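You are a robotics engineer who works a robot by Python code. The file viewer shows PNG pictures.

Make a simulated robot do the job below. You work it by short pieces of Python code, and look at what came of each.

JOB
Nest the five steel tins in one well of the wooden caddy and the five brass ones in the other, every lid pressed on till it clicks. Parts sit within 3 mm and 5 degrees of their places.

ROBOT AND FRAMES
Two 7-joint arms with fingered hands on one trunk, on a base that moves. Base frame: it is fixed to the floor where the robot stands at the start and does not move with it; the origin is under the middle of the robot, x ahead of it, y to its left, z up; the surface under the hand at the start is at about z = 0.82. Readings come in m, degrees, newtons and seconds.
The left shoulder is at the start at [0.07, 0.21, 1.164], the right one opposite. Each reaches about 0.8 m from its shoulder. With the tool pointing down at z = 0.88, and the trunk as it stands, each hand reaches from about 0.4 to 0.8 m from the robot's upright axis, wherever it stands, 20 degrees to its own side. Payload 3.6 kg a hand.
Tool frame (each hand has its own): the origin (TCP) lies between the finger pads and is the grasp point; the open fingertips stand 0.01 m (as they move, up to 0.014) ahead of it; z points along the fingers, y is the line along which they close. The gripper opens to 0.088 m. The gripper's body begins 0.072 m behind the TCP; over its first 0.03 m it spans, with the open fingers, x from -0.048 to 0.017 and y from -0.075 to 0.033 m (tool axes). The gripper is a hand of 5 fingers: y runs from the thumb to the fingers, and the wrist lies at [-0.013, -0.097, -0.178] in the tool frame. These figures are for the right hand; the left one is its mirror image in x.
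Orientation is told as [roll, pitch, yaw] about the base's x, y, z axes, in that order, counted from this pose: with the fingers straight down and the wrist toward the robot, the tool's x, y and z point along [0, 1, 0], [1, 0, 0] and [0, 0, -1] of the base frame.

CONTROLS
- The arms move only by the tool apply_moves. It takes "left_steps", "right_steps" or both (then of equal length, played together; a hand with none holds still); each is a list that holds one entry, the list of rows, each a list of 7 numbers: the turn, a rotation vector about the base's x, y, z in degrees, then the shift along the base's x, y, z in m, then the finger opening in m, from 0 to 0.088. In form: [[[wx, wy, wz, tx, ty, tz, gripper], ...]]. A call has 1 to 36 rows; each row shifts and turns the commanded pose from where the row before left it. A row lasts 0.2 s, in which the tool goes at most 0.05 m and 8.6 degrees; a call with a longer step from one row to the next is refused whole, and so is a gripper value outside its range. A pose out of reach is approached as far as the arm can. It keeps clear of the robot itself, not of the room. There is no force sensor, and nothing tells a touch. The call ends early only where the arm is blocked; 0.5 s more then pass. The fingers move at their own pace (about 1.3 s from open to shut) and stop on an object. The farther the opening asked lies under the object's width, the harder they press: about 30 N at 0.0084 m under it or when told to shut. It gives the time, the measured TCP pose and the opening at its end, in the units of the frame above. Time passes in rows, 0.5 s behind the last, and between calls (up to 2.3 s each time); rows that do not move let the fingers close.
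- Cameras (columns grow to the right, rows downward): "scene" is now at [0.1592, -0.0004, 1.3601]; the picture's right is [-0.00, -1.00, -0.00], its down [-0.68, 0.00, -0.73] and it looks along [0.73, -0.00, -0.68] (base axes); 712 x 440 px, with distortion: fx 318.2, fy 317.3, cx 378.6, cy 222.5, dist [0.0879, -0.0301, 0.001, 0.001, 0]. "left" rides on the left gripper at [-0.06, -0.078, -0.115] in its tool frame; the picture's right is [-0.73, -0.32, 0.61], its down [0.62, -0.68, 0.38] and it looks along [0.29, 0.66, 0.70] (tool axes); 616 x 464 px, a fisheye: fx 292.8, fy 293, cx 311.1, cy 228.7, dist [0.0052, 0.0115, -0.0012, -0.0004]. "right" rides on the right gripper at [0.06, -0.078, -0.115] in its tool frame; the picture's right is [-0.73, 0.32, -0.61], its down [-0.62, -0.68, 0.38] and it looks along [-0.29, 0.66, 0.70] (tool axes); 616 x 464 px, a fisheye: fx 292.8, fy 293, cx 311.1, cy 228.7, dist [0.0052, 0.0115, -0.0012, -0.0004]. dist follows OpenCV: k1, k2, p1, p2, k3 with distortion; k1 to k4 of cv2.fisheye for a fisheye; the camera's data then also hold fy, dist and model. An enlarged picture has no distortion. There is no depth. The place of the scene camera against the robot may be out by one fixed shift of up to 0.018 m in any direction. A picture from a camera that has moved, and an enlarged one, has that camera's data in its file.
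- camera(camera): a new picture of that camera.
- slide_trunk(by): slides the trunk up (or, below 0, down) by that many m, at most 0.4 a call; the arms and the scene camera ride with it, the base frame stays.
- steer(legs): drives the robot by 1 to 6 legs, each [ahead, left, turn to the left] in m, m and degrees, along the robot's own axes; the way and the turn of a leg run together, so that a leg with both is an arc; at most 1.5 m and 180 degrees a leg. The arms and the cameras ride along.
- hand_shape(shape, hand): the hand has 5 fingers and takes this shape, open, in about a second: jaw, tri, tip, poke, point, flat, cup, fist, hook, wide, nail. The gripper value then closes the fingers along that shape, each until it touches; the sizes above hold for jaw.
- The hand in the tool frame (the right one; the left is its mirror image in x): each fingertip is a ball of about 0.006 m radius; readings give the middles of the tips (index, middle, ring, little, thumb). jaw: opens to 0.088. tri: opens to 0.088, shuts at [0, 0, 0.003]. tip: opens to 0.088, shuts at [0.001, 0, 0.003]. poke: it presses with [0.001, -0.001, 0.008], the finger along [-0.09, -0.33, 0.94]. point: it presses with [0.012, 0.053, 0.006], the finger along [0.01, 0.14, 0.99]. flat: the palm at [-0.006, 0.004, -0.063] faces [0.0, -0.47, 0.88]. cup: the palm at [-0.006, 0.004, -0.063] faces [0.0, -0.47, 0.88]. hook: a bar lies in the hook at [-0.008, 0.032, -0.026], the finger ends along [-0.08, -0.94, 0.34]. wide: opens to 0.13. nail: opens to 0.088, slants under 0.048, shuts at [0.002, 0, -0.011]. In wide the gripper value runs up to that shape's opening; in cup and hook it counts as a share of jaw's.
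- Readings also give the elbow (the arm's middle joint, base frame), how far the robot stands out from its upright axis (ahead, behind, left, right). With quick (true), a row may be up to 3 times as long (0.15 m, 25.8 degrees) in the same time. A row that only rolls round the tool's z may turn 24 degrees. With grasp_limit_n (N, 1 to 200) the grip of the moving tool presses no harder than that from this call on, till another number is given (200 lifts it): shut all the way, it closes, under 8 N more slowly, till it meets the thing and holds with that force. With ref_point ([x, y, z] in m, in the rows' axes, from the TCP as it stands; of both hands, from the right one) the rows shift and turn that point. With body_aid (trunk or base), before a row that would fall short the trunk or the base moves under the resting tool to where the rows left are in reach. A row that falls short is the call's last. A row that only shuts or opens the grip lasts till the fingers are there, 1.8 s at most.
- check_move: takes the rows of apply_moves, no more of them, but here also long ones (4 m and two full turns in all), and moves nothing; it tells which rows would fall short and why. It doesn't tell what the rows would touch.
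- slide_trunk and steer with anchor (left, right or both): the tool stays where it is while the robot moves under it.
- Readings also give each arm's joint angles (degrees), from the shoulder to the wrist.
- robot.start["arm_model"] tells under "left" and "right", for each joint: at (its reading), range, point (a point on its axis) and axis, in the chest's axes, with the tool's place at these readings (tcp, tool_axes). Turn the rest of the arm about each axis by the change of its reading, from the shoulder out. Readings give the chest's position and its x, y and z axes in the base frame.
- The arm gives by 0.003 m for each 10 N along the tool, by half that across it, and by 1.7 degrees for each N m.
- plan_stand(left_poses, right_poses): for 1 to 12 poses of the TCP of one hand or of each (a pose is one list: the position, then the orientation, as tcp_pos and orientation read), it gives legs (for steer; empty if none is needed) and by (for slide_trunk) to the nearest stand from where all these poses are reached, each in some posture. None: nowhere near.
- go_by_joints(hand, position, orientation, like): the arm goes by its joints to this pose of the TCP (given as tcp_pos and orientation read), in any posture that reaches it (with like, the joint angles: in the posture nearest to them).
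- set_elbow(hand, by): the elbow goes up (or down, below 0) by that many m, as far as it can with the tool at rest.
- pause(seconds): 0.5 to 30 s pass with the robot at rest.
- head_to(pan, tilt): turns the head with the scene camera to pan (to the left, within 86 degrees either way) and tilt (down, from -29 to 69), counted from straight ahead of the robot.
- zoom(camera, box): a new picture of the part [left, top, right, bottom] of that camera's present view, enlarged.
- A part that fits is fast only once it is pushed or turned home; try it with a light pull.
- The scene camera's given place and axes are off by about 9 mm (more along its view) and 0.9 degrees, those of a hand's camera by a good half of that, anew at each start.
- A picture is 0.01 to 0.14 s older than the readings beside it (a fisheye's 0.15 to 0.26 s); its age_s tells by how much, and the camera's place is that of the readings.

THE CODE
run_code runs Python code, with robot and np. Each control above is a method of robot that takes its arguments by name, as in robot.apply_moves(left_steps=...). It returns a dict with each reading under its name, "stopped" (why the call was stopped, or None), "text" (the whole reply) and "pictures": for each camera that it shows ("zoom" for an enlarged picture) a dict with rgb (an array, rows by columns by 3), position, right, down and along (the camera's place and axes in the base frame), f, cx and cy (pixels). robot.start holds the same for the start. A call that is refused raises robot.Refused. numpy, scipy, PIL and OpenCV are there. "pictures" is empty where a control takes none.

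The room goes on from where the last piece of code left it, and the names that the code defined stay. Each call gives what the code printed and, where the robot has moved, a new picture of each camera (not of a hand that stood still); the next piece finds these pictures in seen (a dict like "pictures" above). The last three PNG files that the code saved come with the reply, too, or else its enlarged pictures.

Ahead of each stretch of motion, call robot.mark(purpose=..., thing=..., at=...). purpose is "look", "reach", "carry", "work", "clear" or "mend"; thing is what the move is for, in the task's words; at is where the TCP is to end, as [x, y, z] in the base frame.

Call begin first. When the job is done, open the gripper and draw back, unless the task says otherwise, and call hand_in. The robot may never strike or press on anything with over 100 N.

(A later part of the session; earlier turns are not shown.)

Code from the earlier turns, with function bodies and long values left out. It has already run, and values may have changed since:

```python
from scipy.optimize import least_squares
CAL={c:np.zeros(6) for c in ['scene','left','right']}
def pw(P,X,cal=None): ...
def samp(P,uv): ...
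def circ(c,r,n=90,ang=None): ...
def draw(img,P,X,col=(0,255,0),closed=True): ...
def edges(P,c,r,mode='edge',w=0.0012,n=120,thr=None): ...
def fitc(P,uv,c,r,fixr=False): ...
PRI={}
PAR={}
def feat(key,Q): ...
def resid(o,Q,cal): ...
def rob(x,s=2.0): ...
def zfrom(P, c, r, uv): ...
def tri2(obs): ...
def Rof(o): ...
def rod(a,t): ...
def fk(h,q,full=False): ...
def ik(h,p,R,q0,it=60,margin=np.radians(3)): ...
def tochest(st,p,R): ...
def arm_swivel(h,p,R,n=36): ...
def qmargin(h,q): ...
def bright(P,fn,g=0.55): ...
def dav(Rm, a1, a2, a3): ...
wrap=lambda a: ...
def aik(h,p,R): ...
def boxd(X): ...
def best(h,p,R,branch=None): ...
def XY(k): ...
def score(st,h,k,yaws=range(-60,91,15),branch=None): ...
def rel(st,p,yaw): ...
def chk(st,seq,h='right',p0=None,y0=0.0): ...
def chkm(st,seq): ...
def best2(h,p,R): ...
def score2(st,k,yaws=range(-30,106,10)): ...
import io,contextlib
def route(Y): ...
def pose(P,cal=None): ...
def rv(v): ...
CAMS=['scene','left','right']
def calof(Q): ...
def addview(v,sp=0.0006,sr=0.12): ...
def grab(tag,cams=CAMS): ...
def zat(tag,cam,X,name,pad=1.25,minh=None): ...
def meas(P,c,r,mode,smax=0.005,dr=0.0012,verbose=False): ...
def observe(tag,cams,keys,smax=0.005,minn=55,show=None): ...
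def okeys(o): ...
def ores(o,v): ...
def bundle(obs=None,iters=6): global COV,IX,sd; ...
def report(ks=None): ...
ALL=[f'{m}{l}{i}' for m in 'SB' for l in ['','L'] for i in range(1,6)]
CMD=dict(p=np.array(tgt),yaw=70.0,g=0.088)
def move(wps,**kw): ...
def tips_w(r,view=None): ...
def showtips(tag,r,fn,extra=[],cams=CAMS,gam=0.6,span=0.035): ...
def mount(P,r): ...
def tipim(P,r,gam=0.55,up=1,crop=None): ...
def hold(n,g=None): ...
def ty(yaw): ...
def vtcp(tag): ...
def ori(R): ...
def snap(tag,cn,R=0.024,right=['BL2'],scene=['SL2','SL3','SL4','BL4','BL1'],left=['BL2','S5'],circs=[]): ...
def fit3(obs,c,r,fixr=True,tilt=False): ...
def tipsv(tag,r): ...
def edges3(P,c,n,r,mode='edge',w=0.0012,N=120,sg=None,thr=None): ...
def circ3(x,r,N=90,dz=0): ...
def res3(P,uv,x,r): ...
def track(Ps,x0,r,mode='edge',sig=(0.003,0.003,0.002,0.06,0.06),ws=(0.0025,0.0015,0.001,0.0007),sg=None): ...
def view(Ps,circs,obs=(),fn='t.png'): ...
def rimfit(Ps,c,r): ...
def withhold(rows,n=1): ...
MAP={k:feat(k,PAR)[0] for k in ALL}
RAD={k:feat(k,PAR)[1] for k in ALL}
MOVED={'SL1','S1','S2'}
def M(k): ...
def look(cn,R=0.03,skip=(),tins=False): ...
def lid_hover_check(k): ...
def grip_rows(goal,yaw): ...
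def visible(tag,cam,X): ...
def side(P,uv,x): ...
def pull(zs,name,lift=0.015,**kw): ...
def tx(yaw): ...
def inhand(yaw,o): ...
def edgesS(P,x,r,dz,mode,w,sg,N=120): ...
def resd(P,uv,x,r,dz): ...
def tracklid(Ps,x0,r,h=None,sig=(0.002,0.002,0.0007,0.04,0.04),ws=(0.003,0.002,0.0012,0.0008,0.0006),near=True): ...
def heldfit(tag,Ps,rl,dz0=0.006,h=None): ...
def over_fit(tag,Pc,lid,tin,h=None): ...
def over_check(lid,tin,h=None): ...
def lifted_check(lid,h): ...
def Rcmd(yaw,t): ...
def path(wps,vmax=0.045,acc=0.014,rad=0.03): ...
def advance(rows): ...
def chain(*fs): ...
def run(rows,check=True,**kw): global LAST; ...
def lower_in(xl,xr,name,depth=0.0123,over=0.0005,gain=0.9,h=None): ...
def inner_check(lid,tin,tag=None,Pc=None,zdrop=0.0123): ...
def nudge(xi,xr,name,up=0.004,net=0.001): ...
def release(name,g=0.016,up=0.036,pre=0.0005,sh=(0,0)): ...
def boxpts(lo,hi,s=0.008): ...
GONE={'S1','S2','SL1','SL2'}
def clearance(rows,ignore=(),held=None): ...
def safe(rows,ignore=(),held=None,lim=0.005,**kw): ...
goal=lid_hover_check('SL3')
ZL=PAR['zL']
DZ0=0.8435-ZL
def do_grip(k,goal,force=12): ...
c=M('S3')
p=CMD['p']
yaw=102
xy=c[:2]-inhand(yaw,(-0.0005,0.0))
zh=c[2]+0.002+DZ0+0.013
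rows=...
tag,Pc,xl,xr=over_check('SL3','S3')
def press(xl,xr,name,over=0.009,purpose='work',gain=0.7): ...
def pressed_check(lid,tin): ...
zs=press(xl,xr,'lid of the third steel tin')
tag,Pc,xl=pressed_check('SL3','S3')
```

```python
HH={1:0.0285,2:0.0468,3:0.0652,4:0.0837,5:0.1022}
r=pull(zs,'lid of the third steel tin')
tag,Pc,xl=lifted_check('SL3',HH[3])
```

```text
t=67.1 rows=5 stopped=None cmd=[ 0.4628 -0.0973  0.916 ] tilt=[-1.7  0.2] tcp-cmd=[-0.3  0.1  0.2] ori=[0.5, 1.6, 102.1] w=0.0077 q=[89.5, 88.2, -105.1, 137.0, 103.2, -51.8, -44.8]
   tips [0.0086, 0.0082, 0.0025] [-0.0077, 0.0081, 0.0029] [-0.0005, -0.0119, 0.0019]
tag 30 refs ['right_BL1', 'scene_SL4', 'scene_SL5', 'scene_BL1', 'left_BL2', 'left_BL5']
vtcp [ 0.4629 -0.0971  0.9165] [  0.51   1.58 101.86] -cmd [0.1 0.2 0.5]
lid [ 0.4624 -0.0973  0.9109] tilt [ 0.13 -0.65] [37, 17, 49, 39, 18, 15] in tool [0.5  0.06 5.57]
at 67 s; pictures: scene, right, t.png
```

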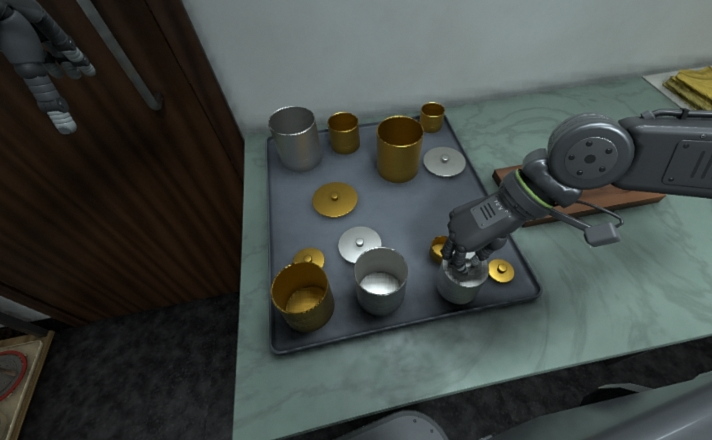

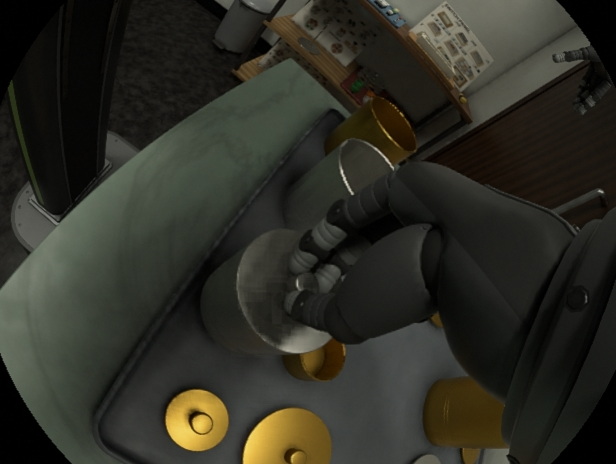

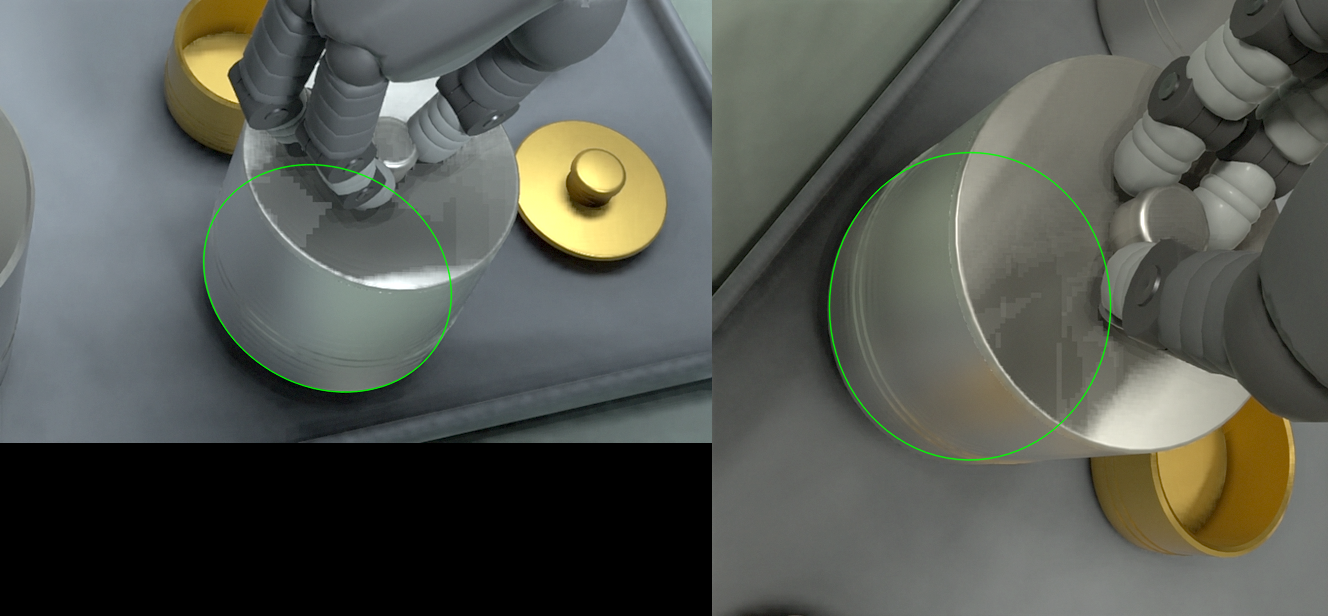

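```python
GONE.add('S3')
c=M('S4'); p=CMD['p']; yaw=102; xy=c[:2]-inhand(yaw,(0.0003,0.0))+[0,0.0005]
zh=c[2]+0.012+HH[3]+0.006
robot.mark(purpose='carry',thing='third steel tin',at=[float(xy[0]),float(xy[1]),0.906])
rows=withhold(path([(p[0],p[1]+0.005,zh+0.006,yaw,0.0,0.025),(xy[0],xy[1],zh+0.006,yaw,0.0,0.03),(xy[0],xy[1],zh,yaw,0,0.008)],rad=[0.04,0.006],acc=0.011),2)
r=safe(rows,[],held=(RAD['SL3'],HH[3]))
tag,Pc,xl,xr=over_check('SL3','S4',HH[3])
```

```text
clear mm [('S4', 13), ('B1', 14), ('BL1', 32), ('B4', 48)]
t=69.9 rows=12 stopped=None cmd=[0.4588 0.029  0.9958] tilt=[-1.7  0.2] tcp-cmd=[-0.6  0.1  0. ] ori=[0.5, 1.6, 102.1] w=0.0078 q=[98.2, 61.7, -96.4, 136.0, 101.0, -53.2, -12.7]
   tips [0.0086, 0.0082, 0.0025] [-0.0084, 0.008, 0.0016] [-0.0005, -0.0119, 0.0019]
tag 31 refs ['scene_BL1', 'scene_BL4', 'left_BL2', 'left_BL5']
vtcp [0.4606 0.0292 0.9959] [  0.66   1.49 102.03] -cmd [1.9 0.1 0.2]
lid [0.4594 0.0289 0.9897] tilt [-0.69  0.37] [50, 10, 34, 15, 11, 10] in tool [1.13 0.16 6.27]
rim [0.4597 0.0277 0.9131] [18, 41] vs map [ 1.3 -0.7  0.6]
lid-rim [-0.29  1.18 76.51]
bottom-rim [ 0.49  0.75 11.31]
at 70 s; pictures: scene, right, t.png
```

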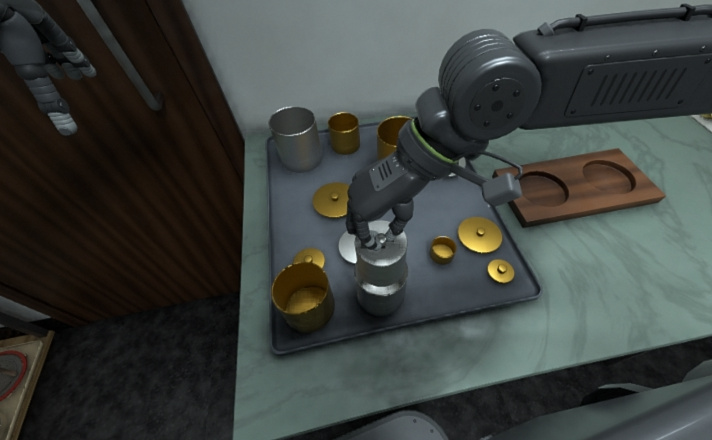

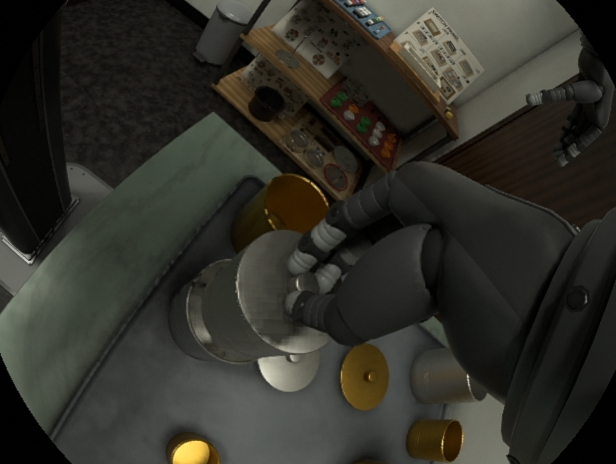

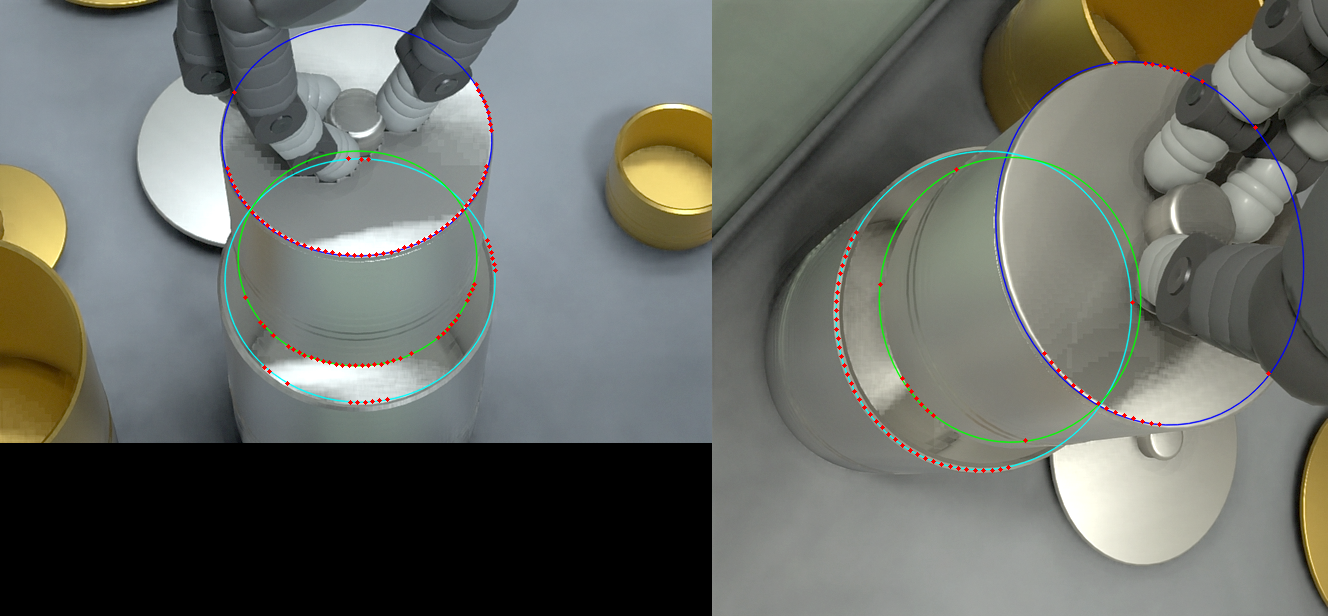

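```python
def rimfit(Ps,c,r,smax=0.002,ro=None):
    ro=ro or r+0.0007; ri=ro-0.0019; x=np.r_[c,0,0]; x0=x.copy()
    # coarse search on both rim edges
    ang=np.linspace(0,2*np.pi,90,endpoint=False); best=(-1,x); g=np.arange(-smax,smax+1e-9,0.0004)
    def sc(cc):
        s=0
        for P in Ps:
            v=[]
            for q in (ro,ri):
                a=samp(P,pw(P,circ(cc,q-0.00025,ang=ang))).mean(1); b=samp(P,pw(P,circ(cc,q+0.00025,ang=ang))).mean(1); v.append(np.minimum(np.nan_to_num(np.abs(a-b)),20))
            s+=np.sqrt(v[0]*v[1]).sum()
        return s
    for dx in g:
        for dy in g:
            s=sc(c+[dx,dy,0])
            if s>best[0]: best=(s,np.r_[c+[dx,dy,0],0,0])
    x=best[1]
    for w in (0.0007,0.0005):
        ob=[]
        for P in Ps:
            for q in (ro,ri):
                a,s,_=edgesS(P,x,q,0,'any',w,1.5); ob.append((P,a[s>0.8],q))
        ob=[o for o in ob if len(o[1])>3]
        def f(y):
            e=np.concatenate([res3(P,uv,np.r_[y,0,0],q) for P,uv,q in ob]); return np.r_[np.sign(e)*np.sqrt(np.log1p((e/0.2)**2))*0.5,(y-x0[:3])/[0.003,0.003,0.0002]]
        x=np.r_[least_squares(f,x[:3],x_scale=0.001).x,0,0]
    o=[(P,uv[np.abs(res3(P,uv,x,q))<0.25]) for P,uv,q in ob]
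    print('rim',x[:3],[len(a[1]) for a in o],'vs map',((x[:3]-c)*1000).round(1)); return x,o
for m_ in 'SB':
    for i in range(1,6): RAD[f'{m_}{i}']=0.0209+0.006*(i-1); RAD[f'{m_}L{i}']=0.02155+0.006*(i-1)
print({k:round(feat(k,PAR)[1]*1000,2) for k in ALL})
for cam in Pc: rimfit([Pc[cam]],M('S4'),RAD['S4'])
xl,xr=over_fit(tag,Pc,'SL3','S4',HH[3])
```

```text
{'S1': np.float64(20.97), 'S2': np.float64(26.94), 'S3': np.float64(33.04), 'S4': np.float64(38.72), 'S5': np.float64(44.82), 'SL1': np.float64(21.58), 'SL2': np.float64(27.56), 'SL3': np.float64(33.58), 'SL4': np.float64(39.52), 'SL5': np.float64(45.71), 'B1': np.float64(19.94), 'B2': np.float64(26.8), 'B3': np.float64(32.82), 'B4': np.float64(38.97), 'B5': np.float64(44.79), 'BL1': np.float64(21.48), 'BL2': np.float64(27.52), 'BL3': np.float64(33.71), 'BL4': np.float64(39.49), 'BL5': np.float64(45.48)}
rim [0.4581 0.0287 0.9126] [49, 50] vs map [-0.3  0.2  0.1]
rim [0.4598 0.0283 0.9127] [60, 32] vs map [ 1.4 -0.2  0.1]
lid [0.4595 0.0289 0.9897] tilt [-0.69  0.39] [50, 10, 34, 15, 11, 10] in tool [1.11 0.16 6.27]
rim [0.4599 0.0283 0.9128] [35, 15, 56, 33] vs map [ 1.4 -0.2  0.2]
lid-rim [-0.41  0.63 76.9 ]
bottom-rim [ 0.37  0.19 11.71]
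at 70 s; pictures: t.png
```

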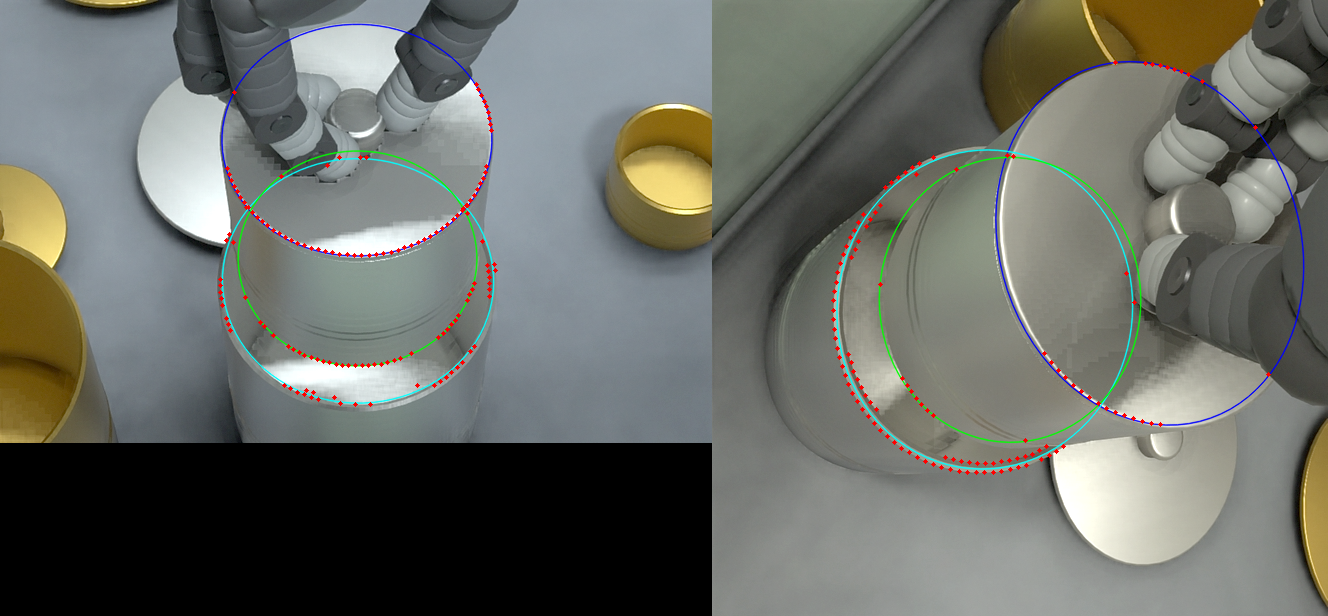

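```python
def register(Pc,tin,smax=0.003):
    c=M(tin); fits={}
    for cam,P in Pc.items():
        with contextlib.redirect_stdout(io.StringIO()): x,o=rimfit([P],c,RAD[tin],smax)
        fits[cam]=(x,o); print('  ',cam,'rim vs map',((x[:3]-c)*1000).round(1),[len(a[1]) for a in o])
    good={k:v for k,v in fits.items() if sum(len(a[1]) for a in v[1])>45}
    ref=good['scene'][0] if 'scene' in good else (list(good.values())[0][0] if good else np.r_[c,0,0]); ref=ref.copy(); ref[2]=c[2]
    for cam,(x,o) in good.items():
        v=Pc[cam]['view']; CAL[v]=CAL[v].copy(); CAL[v][3:]+=ref[:3]-x[:3]
    return ref,sum([v[1] for v in good.values()],[])
def over_fit(tag,Pc,lid,tin,h=None):
    Ps=list(Pc.values()); xr,orr=register(Pc,tin); print('   vtcp-cmd',((vtcp(tag)[0]-CMD['p'])*1000).round(1))
    xl,ol=heldfit(tag,Ps,RAD[lid],h=h); print('lid-rim',((xl-xr)[:3]*1000).round(2))
    cs=[(circ3(xl,RAD[lid]),(0,0,255))]
    if h: cs.append((circ3(xl,RAD[lid],dz=-h+0.0005),(0,255,0))); print('bottom-rim',((circ3(xl,0,1,dz=-h)[0]-xr[:3])*1000).round(2))
    view(Ps,cs,ol+orr); return xl,xr
def heldfit(tag,Ps,rl,dz0=0.006,h=None):
    pt,Rt=vtcp(tag)
    xl,ol=tracklid(Ps,np.r_[pt+Rt@[-0.0003,0.0,dz0],0,0],rl,h)
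    print('lid',xl[:3],'tilt',np.degrees(xl[3:]).round(2),[len(o[1]) for o in ol],'in tool',(Rt.T@(xl[:3]-pt)*1000).round(2))
    return xl,ol
def inner_check(lid,tin,tag=None,Pc=None,zdrop=0.0125):
    c=M(tin)
    if tag is None: tag,Pc=look(c+[0,0,-0.008],R=RAD[tin]+0.005)
    Ps=list(Pc.values()); xr,orr=register(Pc,tin); print('   vtcp-cmd',((vtcp(tag)[0]-CMD['p'])*1000).round(1))
    xi,oi=tracklid(Ps,np.r_[xr[:2],xr[2]-zdrop,0,0],RAD[lid],sig=(0.003,0.003,0.0007,0.01,0.01),near=False)
    print('inner-rim',((xi-xr)[:3]*1000).round(2),np.degrees(xi[3:]).round(1),[len(o[1]) for o in oi])
    view(Ps,[(circ3(xi,RAD[lid]),(0,0,255)),(circ3(xi,0.007,dz=0.01),(0,0,255)),(circ3(xr,RAD[tin]),(0,255,255))],oi); return tag,Pc,xi,xr
def lower_in(xl,xr,name,depth=0.0125,over=0.0003,gain=0.9,h=None,want=(0,0)):
    p=CMD['p'].copy(); yaw=CMD['yaw']
    if np.degrees(np.hypot(*xl[3:5]))<0.7: gain=0
    w=gain*np.array([xl[4],-xl[3]]); t=CMD['tilt']+w
    top=xl[:3]+np.cross(np.r_[w,0],[0,0,-0.006]); rest=(1-gain)*np.array(xl[3:5])*(h or 0)
    d=top-xr[:3]; xy=p[:2]-d[:2]+rest*0.7+want; zs=p[2]-(d[2]+depth)
    robot.mark(purpose='carry',thing=name,at=[float(xy[0]),float(xy[1]),float(zs)])
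    rows=path([(xy[0],xy[1],p[2]-0.006,yaw,0.0,0.006,t),(xy[0],xy[1],zs+0.010,yaw,0.0,0.016),(xy[0],xy[1],zs-over,yaw,0.0,0.005)],rad=0.003)+hold(2,0.0)
    return run(rows)
xl,xr=over_fit(tag,Pc,'SL3','S4',HH[3])
r=lower_in(xl,xr,'third steel tin',h=HH[3],want=(-0.0003,0.0008))
tag,Pc,xi,xr=inner_check('SL3','S4')
```

```text
scene rim vs map [-0.3  0.2  0.1] [50, 51]
   right rim vs map [ 1.4 -0.2  0.1] [62, 30]
   vtcp-cmd [0.2 0.5 0. ]
lid [0.4587 0.0289 0.9909] tilt [-0.89  0.4 ] [50, 30, 35, 19, 15, 37] in tool [ 0.27 -0.44  4.85]
lid-rim [ 0.59  0.25 78.38]
bottom-rim [ 1.61 -0.2  13.19]
t=71.9 rows=10 stopped=None cmd=[0.4579 0.0296 0.9046] tilt=[-1.3  1. ] tcp-cmd=[-0.7  0.8  1.9] ori=[1.2, 1.0, 101.9] w=0.0081 q=[89.5, 60.1, -105.9, 133.7, 87.7, -43.3, -13.7]
   tips [0.0068, 0.008, 0.0024] [-0.0084, 0.008, 0.0016] [-0.0005, -0.0119, 0.0019]
tag 32 refs ['scene_BL1', 'left_BL2', 'left_BL5']
vtcp [0.4577 0.0299 0.9071] [  1.29   1.05 101.97] -cmd [-0.2  0.3  2.5]
   scene rim vs map [-0.3  0.2  0. ] [48, 36]
   right rim vs map [-0.9  0.1 -0. ] [35, 25]
   vtcp-cmd [0.3 0.4 2.5]
inner-rim [ -0.12   1.51 -12.53] [ 0.2 -0.3] [24, 15]
at 72 s; pictures: scene, right, t.png
```

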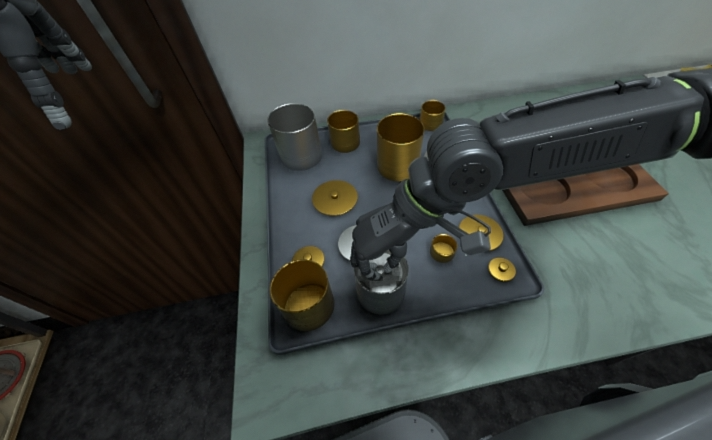

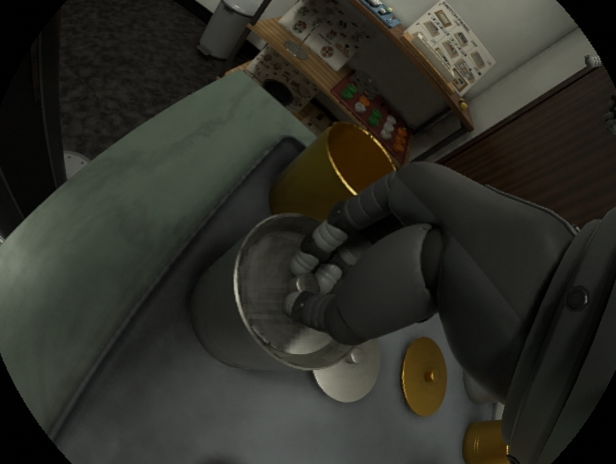

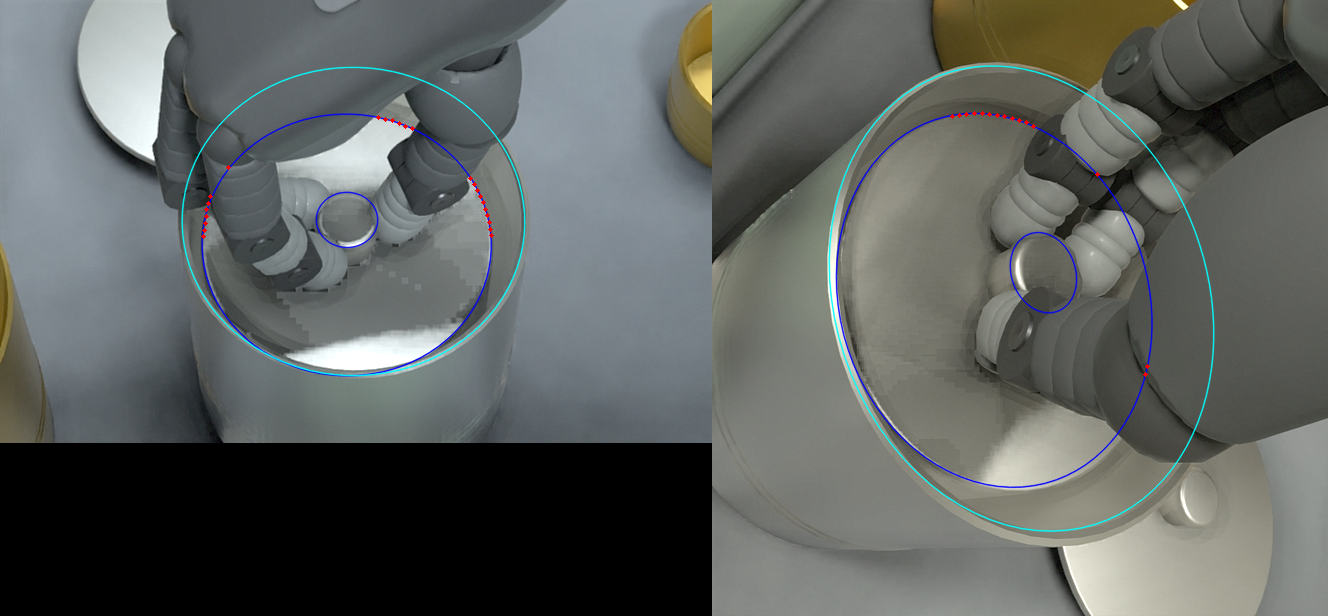

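```python
r=release('third steel tin',pre=0.0017,up=0.038)
tag,Pc,xi,xr=inner_check('SL3','S4')
```

```text
t=74.4 rows=8 stopped=None cmd=[0.4579 0.0296 0.9426] tilt=[-0.  0.] tcp-cmd=[-0.8  0.1  0.2] ori=[0.0, 0.0, 102.0] w=0.0175 q=[93.2, 62.0, -102.0, 136.3, 92.3, -46.3, -13.4]
   tips [0.0081, 0.0145, 0.0025] [-0.0077, 0.014, 0.0032] [-0.0015, -0.0147, 0.0021]
tag 33 refs ['scene_BL1', 'scene_BL4', 'left_BL2', 'left_BL5']
vtcp [0.4562 0.0311 0.9432] [ -0.03   0.07 102.02] -cmd [-1.7  1.5  0.7]
   scene rim vs map [-0.2  0.2  0.1] [56, 53]
   right rim vs map [-0.7  2.5  0. ] [44, 43]
   vtcp-cmd [-1.2 -0.8  0.6]
inner-rim [ -0.23   1.18 -12.82] [-0.2 -0.6] [44, 31]
at 74 s; pictures: scene, right, t.png
```

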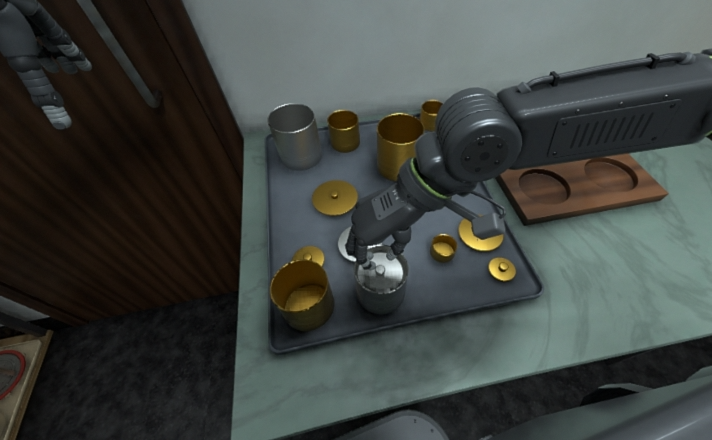

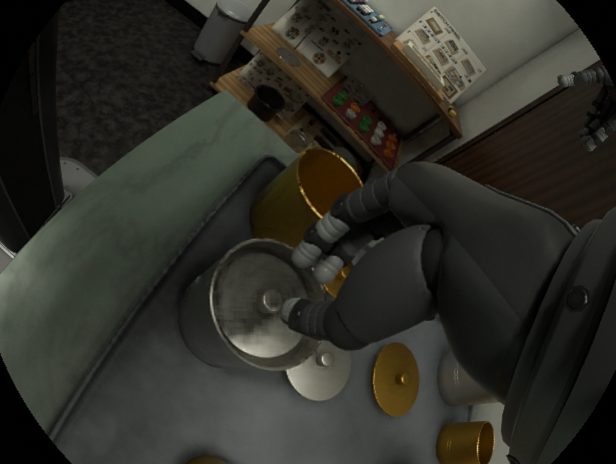

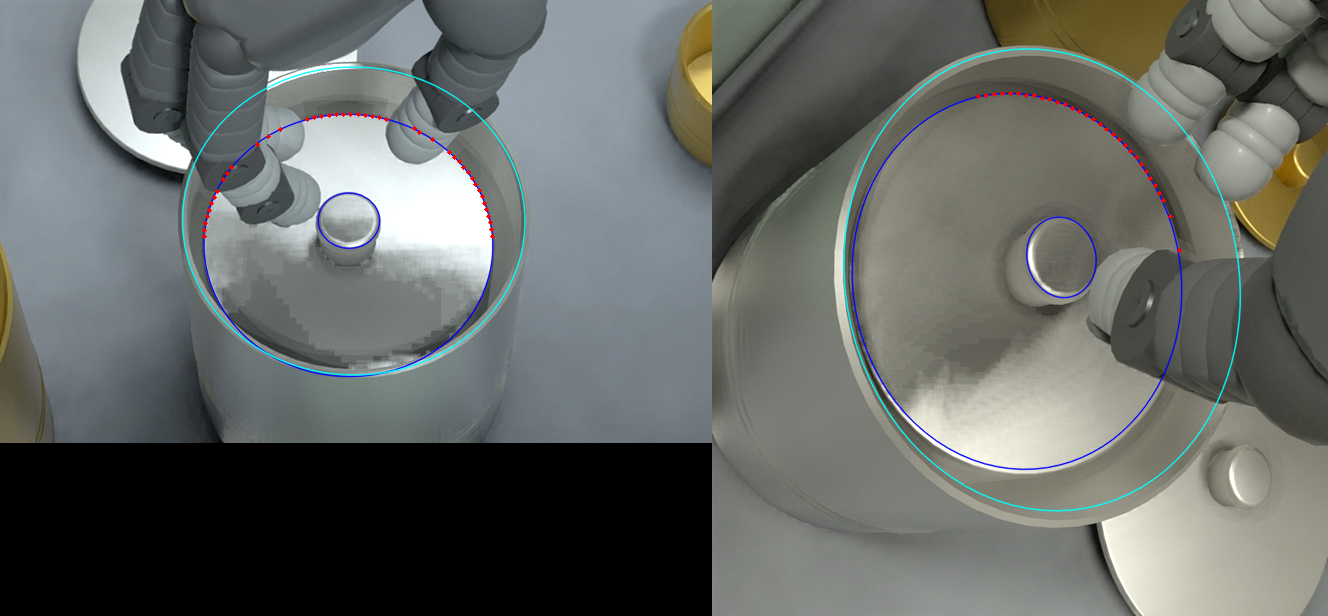

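```python
def lid_hover_check(k):
    c=M(k); tag,Pc=look(c,R=RAD[k]+0.004); Ps=list(Pc.values()); c=M(k)
    x,o=track(Ps,np.r_[c,0,0],RAD[k],'edge',sig=(0.002,0.002,0.0003,1e-4,1e-4),ws=(0.0015,0.001,0.0007))
    pt,Rt=vtcp(tag); print('lid',x[:3],[len(a[1]) for a in o],'vs map',((x[:3]-c)*1000).round(1),'in tool',(Rt.T@(x[:3]-pt)*1000).round(1))
    view(Ps,[(circ3(x,RAD[k]),(0,0,255))],o)
    off=pt-CMD['p']; off2=np.array(LAST['right_tcp_pos'])-CMD['p']; off=0.6*off+0.15*off2
    goal=np.r_[x[:2]+0.001*ty(CMD['yaw']),0.8432]-off
    print('goal',goal); return goal
c=M('SL4'); yaw=92; xy=c[:2]+0.001*ty(yaw)-0.0008*tx(yaw)
rows=withhold(path([(xy[0],xy[1],0.94,yaw,0.024),(xy[0],xy[1],0.863,yaw,0.024,0.022)],rad=0.03,vmax=0.035),2)
clearance(chain(lambda:rows,lambda:path([(xy[0],xy[1],0.843,yaw,0.024)])),['SL4'])
robot.mark(purpose='reach',thing='lid of the fourth steel tin',at=[float(xy[0]),float(xy[1]),0.844])
r=safe(rows,['SL4'])
goal=lid_hover_check('SL4')
```

```text
clear mm [('S4', 22), ('BL2', 33), ('BL5', 49), ('B4', 52)]
clear mm [('S4', 22), ('BL2', 42), ('B4', 52), ('BL5', 56)]
t=76.6 rows=10 stopped=None cmd=[0.5513 0.0645 0.863 ] tilt=[ 0. -0.] tcp-cmd=[ 0.1 -0.7 -2.1] ori=[0.1, -0.2, 92.1] w=0.0245 q=[83.6, 51.1, -105.2, 113.2, 87.8, -36.8, -15.7]
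   tips [0.0077, 0.0187, 0.0024] [-0.0083, 0.0179, 0.0029] [0.0002, -0.0192, 0.0017]
tag 34 refs ['scene_BL1', 'scene_BL4', 'left_BL2', 'left_BL5']
vtcp [0.5513 0.0653 0.862 ] [ 0.26 -0.04 92.09] -cmd [ 0.   0.8 -1. ]
lid [0.5502 0.0633 0.8371] [54, 66] vs map [-0.3 -0.2  0.1] in tool [ 1.1 -2.  24.9]
goal [0.5501 0.0639 0.8441]
at 77 s; pictures: scene, right, t.png
```

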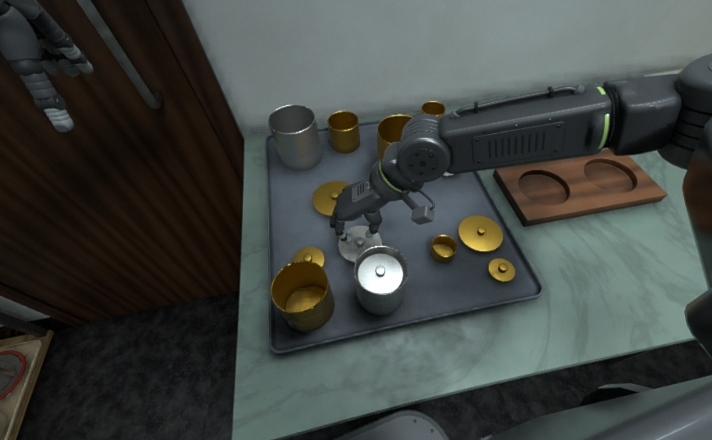

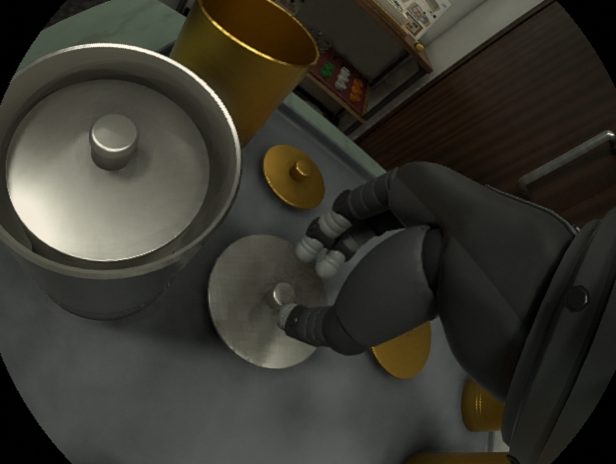

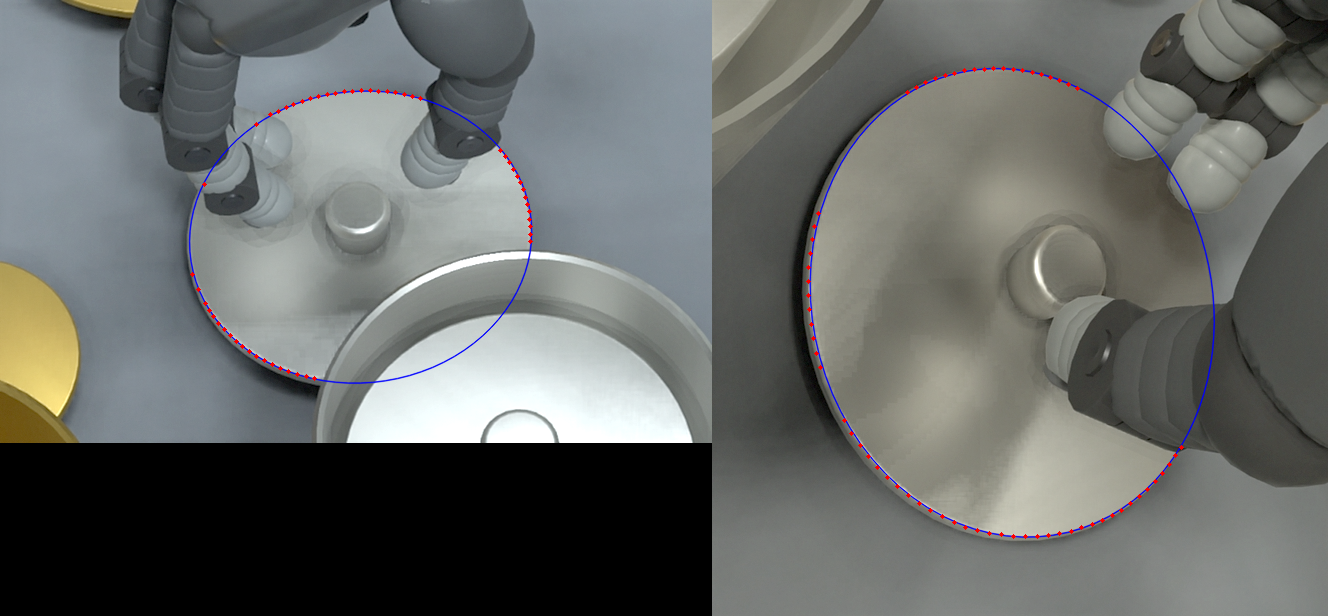

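```python
goal[2]=0.8436
xl=do_grip('SL4',goal,14)
def grip_ok(r):
    T=np.array(r['right_fingertips']); gap=(T[0,1]+T[1,1])/2-T[4,1]; print('gap',round(gap*1000,1)); return 0.016<gap<0.024
assert grip_ok(LAST)
def lid_to(lid,tin,yaw,name,via=(),zc=None,o=(0.0003,0.0),ignore=()):
    c=M(tin); p=CMD['p']; xy=c[:2]-inhand(yaw,o); zh=c[2]+0.002+0.006+0.013; zc=zc or zh+0.010
    robot.mark(purpose='carry',thing=name,at=[float(xy[0]),float(xy[1]),float(zh-0.013)])
    w=list(via) or [(p[0],p[1],zc,CMD['yaw'],0.0,0.025)]
    rows=withhold(path(w+[(xy[0],xy[1],zc,yaw,0.0),(xy[0],xy[1],zh,yaw,0,0.01)],rad=[0.03]*len(w)+[0.008],vmax=0.04,acc=0.013),2)
    safe(rows,ignore,held=(RAD[lid],0.006))
    return over_check(lid,tin)
tag,Pc,xl,xr=lid_to('SL4','S4',100,'lid of the fourth steel tin')
```

```text
t=79.4 rows=6 stopped=None cmd=[0.5509 0.0639 0.8436] tilt=[ 0. -0.] tcp-cmd=[-0.5 -1.3  0.3] ori=[0.1, -0.2, 92.1] w=0.007 q=[81.3, 50.5, -105.8, 111.8, 86.1, -35.0, -16.2]
   tips [0.0085, 0.0076, 0.0045] [-0.007, 0.0103, 0.0031] [0.0002, -0.0095, 0.0019]
tag 35 refs ['scene_BL1', 'scene_BL4', 'left_BL2', 'left_BL5']
vtcp [0.5508 0.0631 0.8426] [ 0.26 -0.21 91.89] -cmd [-0.1 -0.8 -1. ]
lid [0.5506 0.0644 0.836 ] tilt [-0.81 -1.08] [19, 20, 40, 14] in tool [0.13 1.3  6.62]
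gap 18.5
clear mm [('S4', 11), ('BL2', 28), ('BL5', 35), ('B4', 40)]
t=81.8 rows=11 stopped=None cmd=[0.4588 0.0285 0.9336] tilt=[ 0. -0.] tcp-cmd=[-1.9 -0.5  1.3] ori=[0.0, -0.2, 99.7] w=0.007 q=[93.9, 62.6, -104.3, 136.8, 89.5, -44.5, -10.4]
   tips [0.0085, 0.0076, 0.0045] [-0.007, 0.0103, 0.0031] [0.0002, -0.0095, 0.0019]
tag 36 refs ['scene_BL1', 'left_BL2', 'left_BL5']
vtcp [0.4578 0.0295 0.9351] [ 0.16 -0.25 99.77] -cmd [-1.   1.   1.5]
   scene rim vs map [-0.4 -0.2  0. ] [41, 29]
   right rim vs map [-0.   0.5  0.1] [45, 15]
   vtcp-cmd [-1.3  0.3  1.4]
lid [0.4572 0.0297 0.9292] tilt [-0.8  -1.04] [50, 24, 34, 24] in tool [0.03 0.91 5.84]
lid-rim [-0.9   1.43 16.61]
at 82 s; pictures: scene, right, t.png
```

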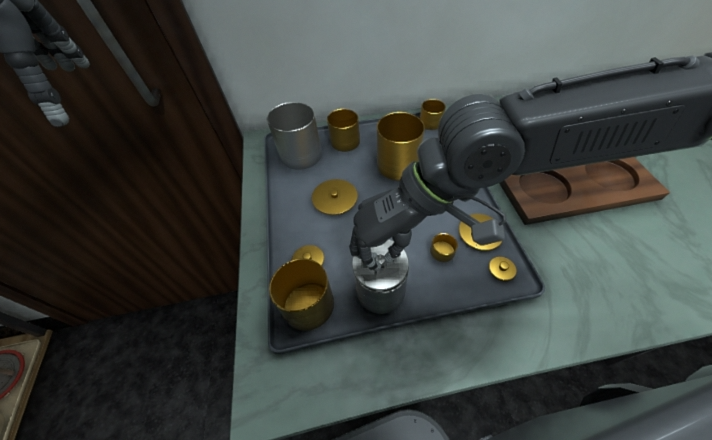

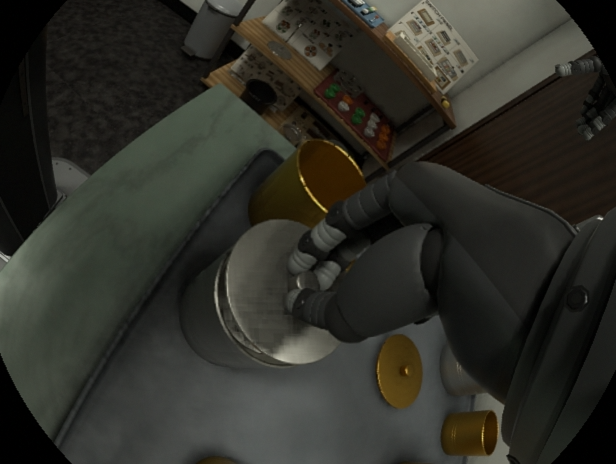

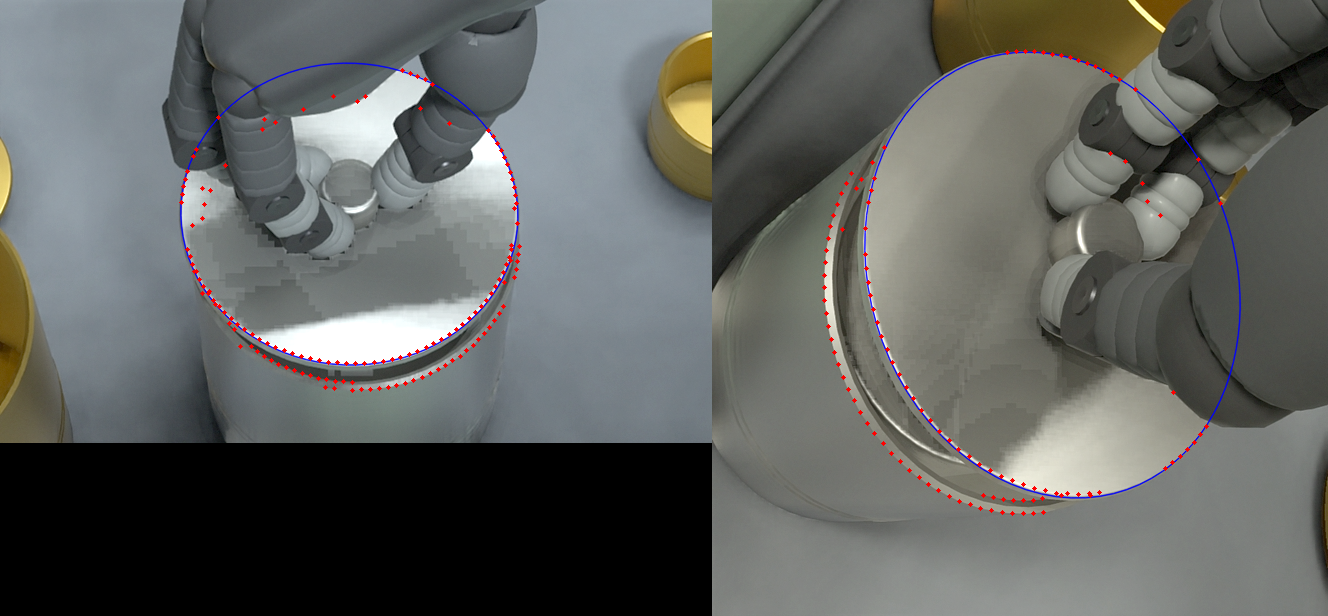

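```python
zs=press(xl,xr,'lid of the fourth steel tin')
tag,Pc,xl=pressed_check('SL4','S4')
```

```text
t=83.4 rows=6 stopped=None cmd=[0.4597 0.0271 0.91  ] tilt=[-0.7  0.6] tcp-cmd=[-2.8  2.1  9.4] ori=[0.7, 0.4, 99.8] w=0.0065 q=[91.7, 61.6, -105.1, 135.1, 88.4, -43.8, -11.3]
   tips [0.0071, 0.0067, 0.0024] [-0.0073, 0.009, 0.0033] [0.0006, -0.011, 0.0011]
seat z 0.918958388991111
tag 37 refs ['scene_BL1', 'left_BL2', 'left_BL5']
vtcp [0.4586 0.0292 0.9194] [ 0.85  0.44 99.77] -cmd [-1.2  2.   9.5]
lid [0.4584 0.0284 0.9147] tilt [1.46 0.06] [50, 20, 17, 23] in tool [ 0.19 -0.68  4.72]
lid-rim [-0.06 -0.04  2.14]
at 83 s; pictures: scene, right, t.png
```

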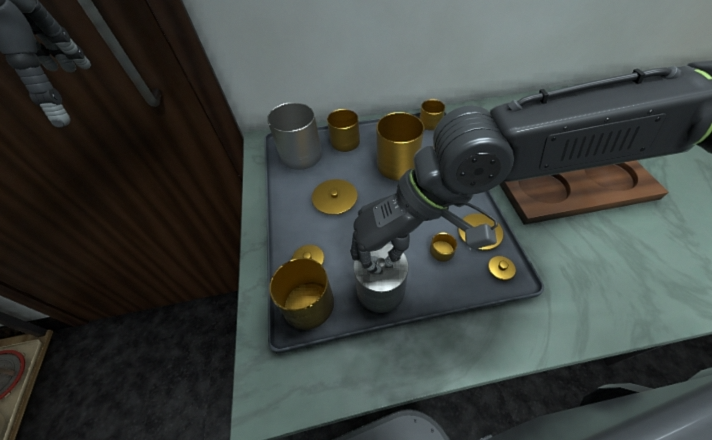

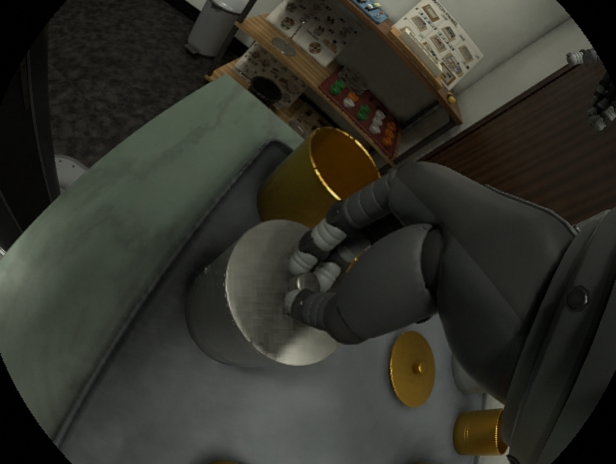

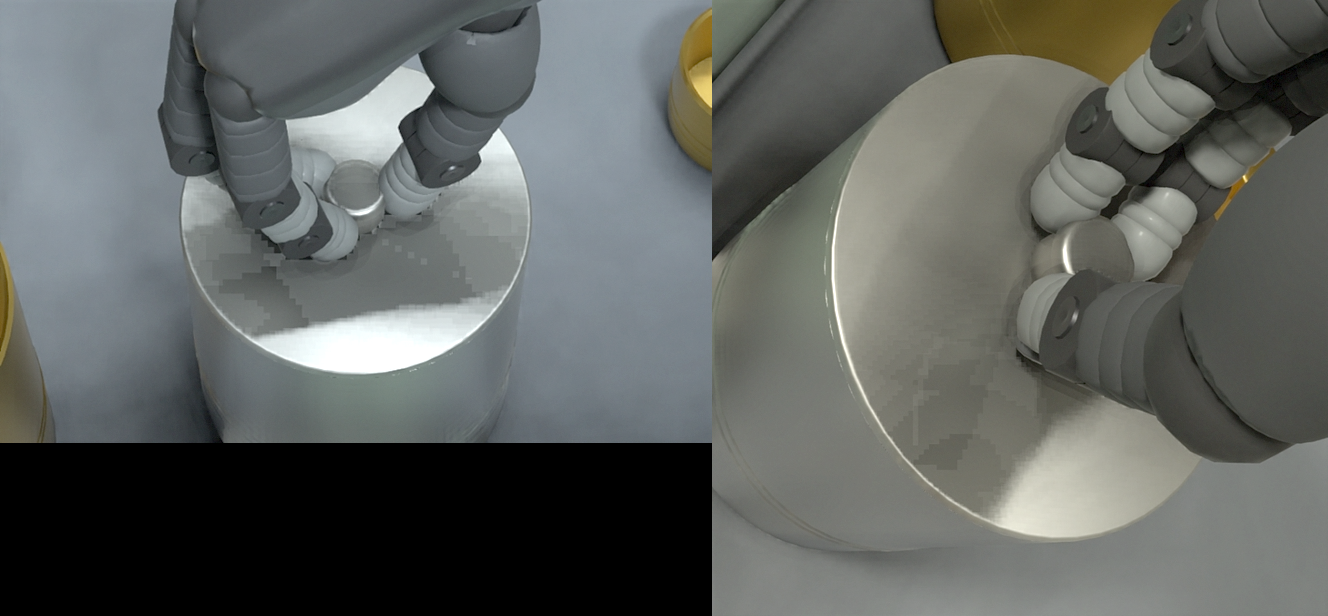

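```python
r=pull(zs,'lid of the fourth steel tin')
tag,Pc,xl=lifted_check('SL4',HH[4])
```

```text
t=85.1 rows=5 stopped=None cmd=[0.4597 0.0271 0.934 ] tilt=[-0.7  0.6] tcp-cmd=[-0.2  0.1  1.2] ori=[0.8, 0.6, 99.8] w=0.0056 q=[93.5, 62.3, -103.3, 136.0, 91.1, -46.0, -11.2]
   tips [0.0089, 0.008, 0.0048] [-0.0073, 0.009, 0.0033] [0.0006, -0.0106, 0.0022]
tag 38 refs ['scene_BL1', 'scene_BL4', 'left_BL2', 'left_BL5']
vtcp [0.4607 0.0277 0.9342] [ 0.91  0.71 99.79] -cmd [1.  0.6 0.2]
lid [0.4599 0.0278 0.9281] tilt [1.03 1.25] [51, 24, 43, 32, 23, 31] in tool [0.66 0.34 6.09]
at 85 s; pictures: scene, right, t.png
```

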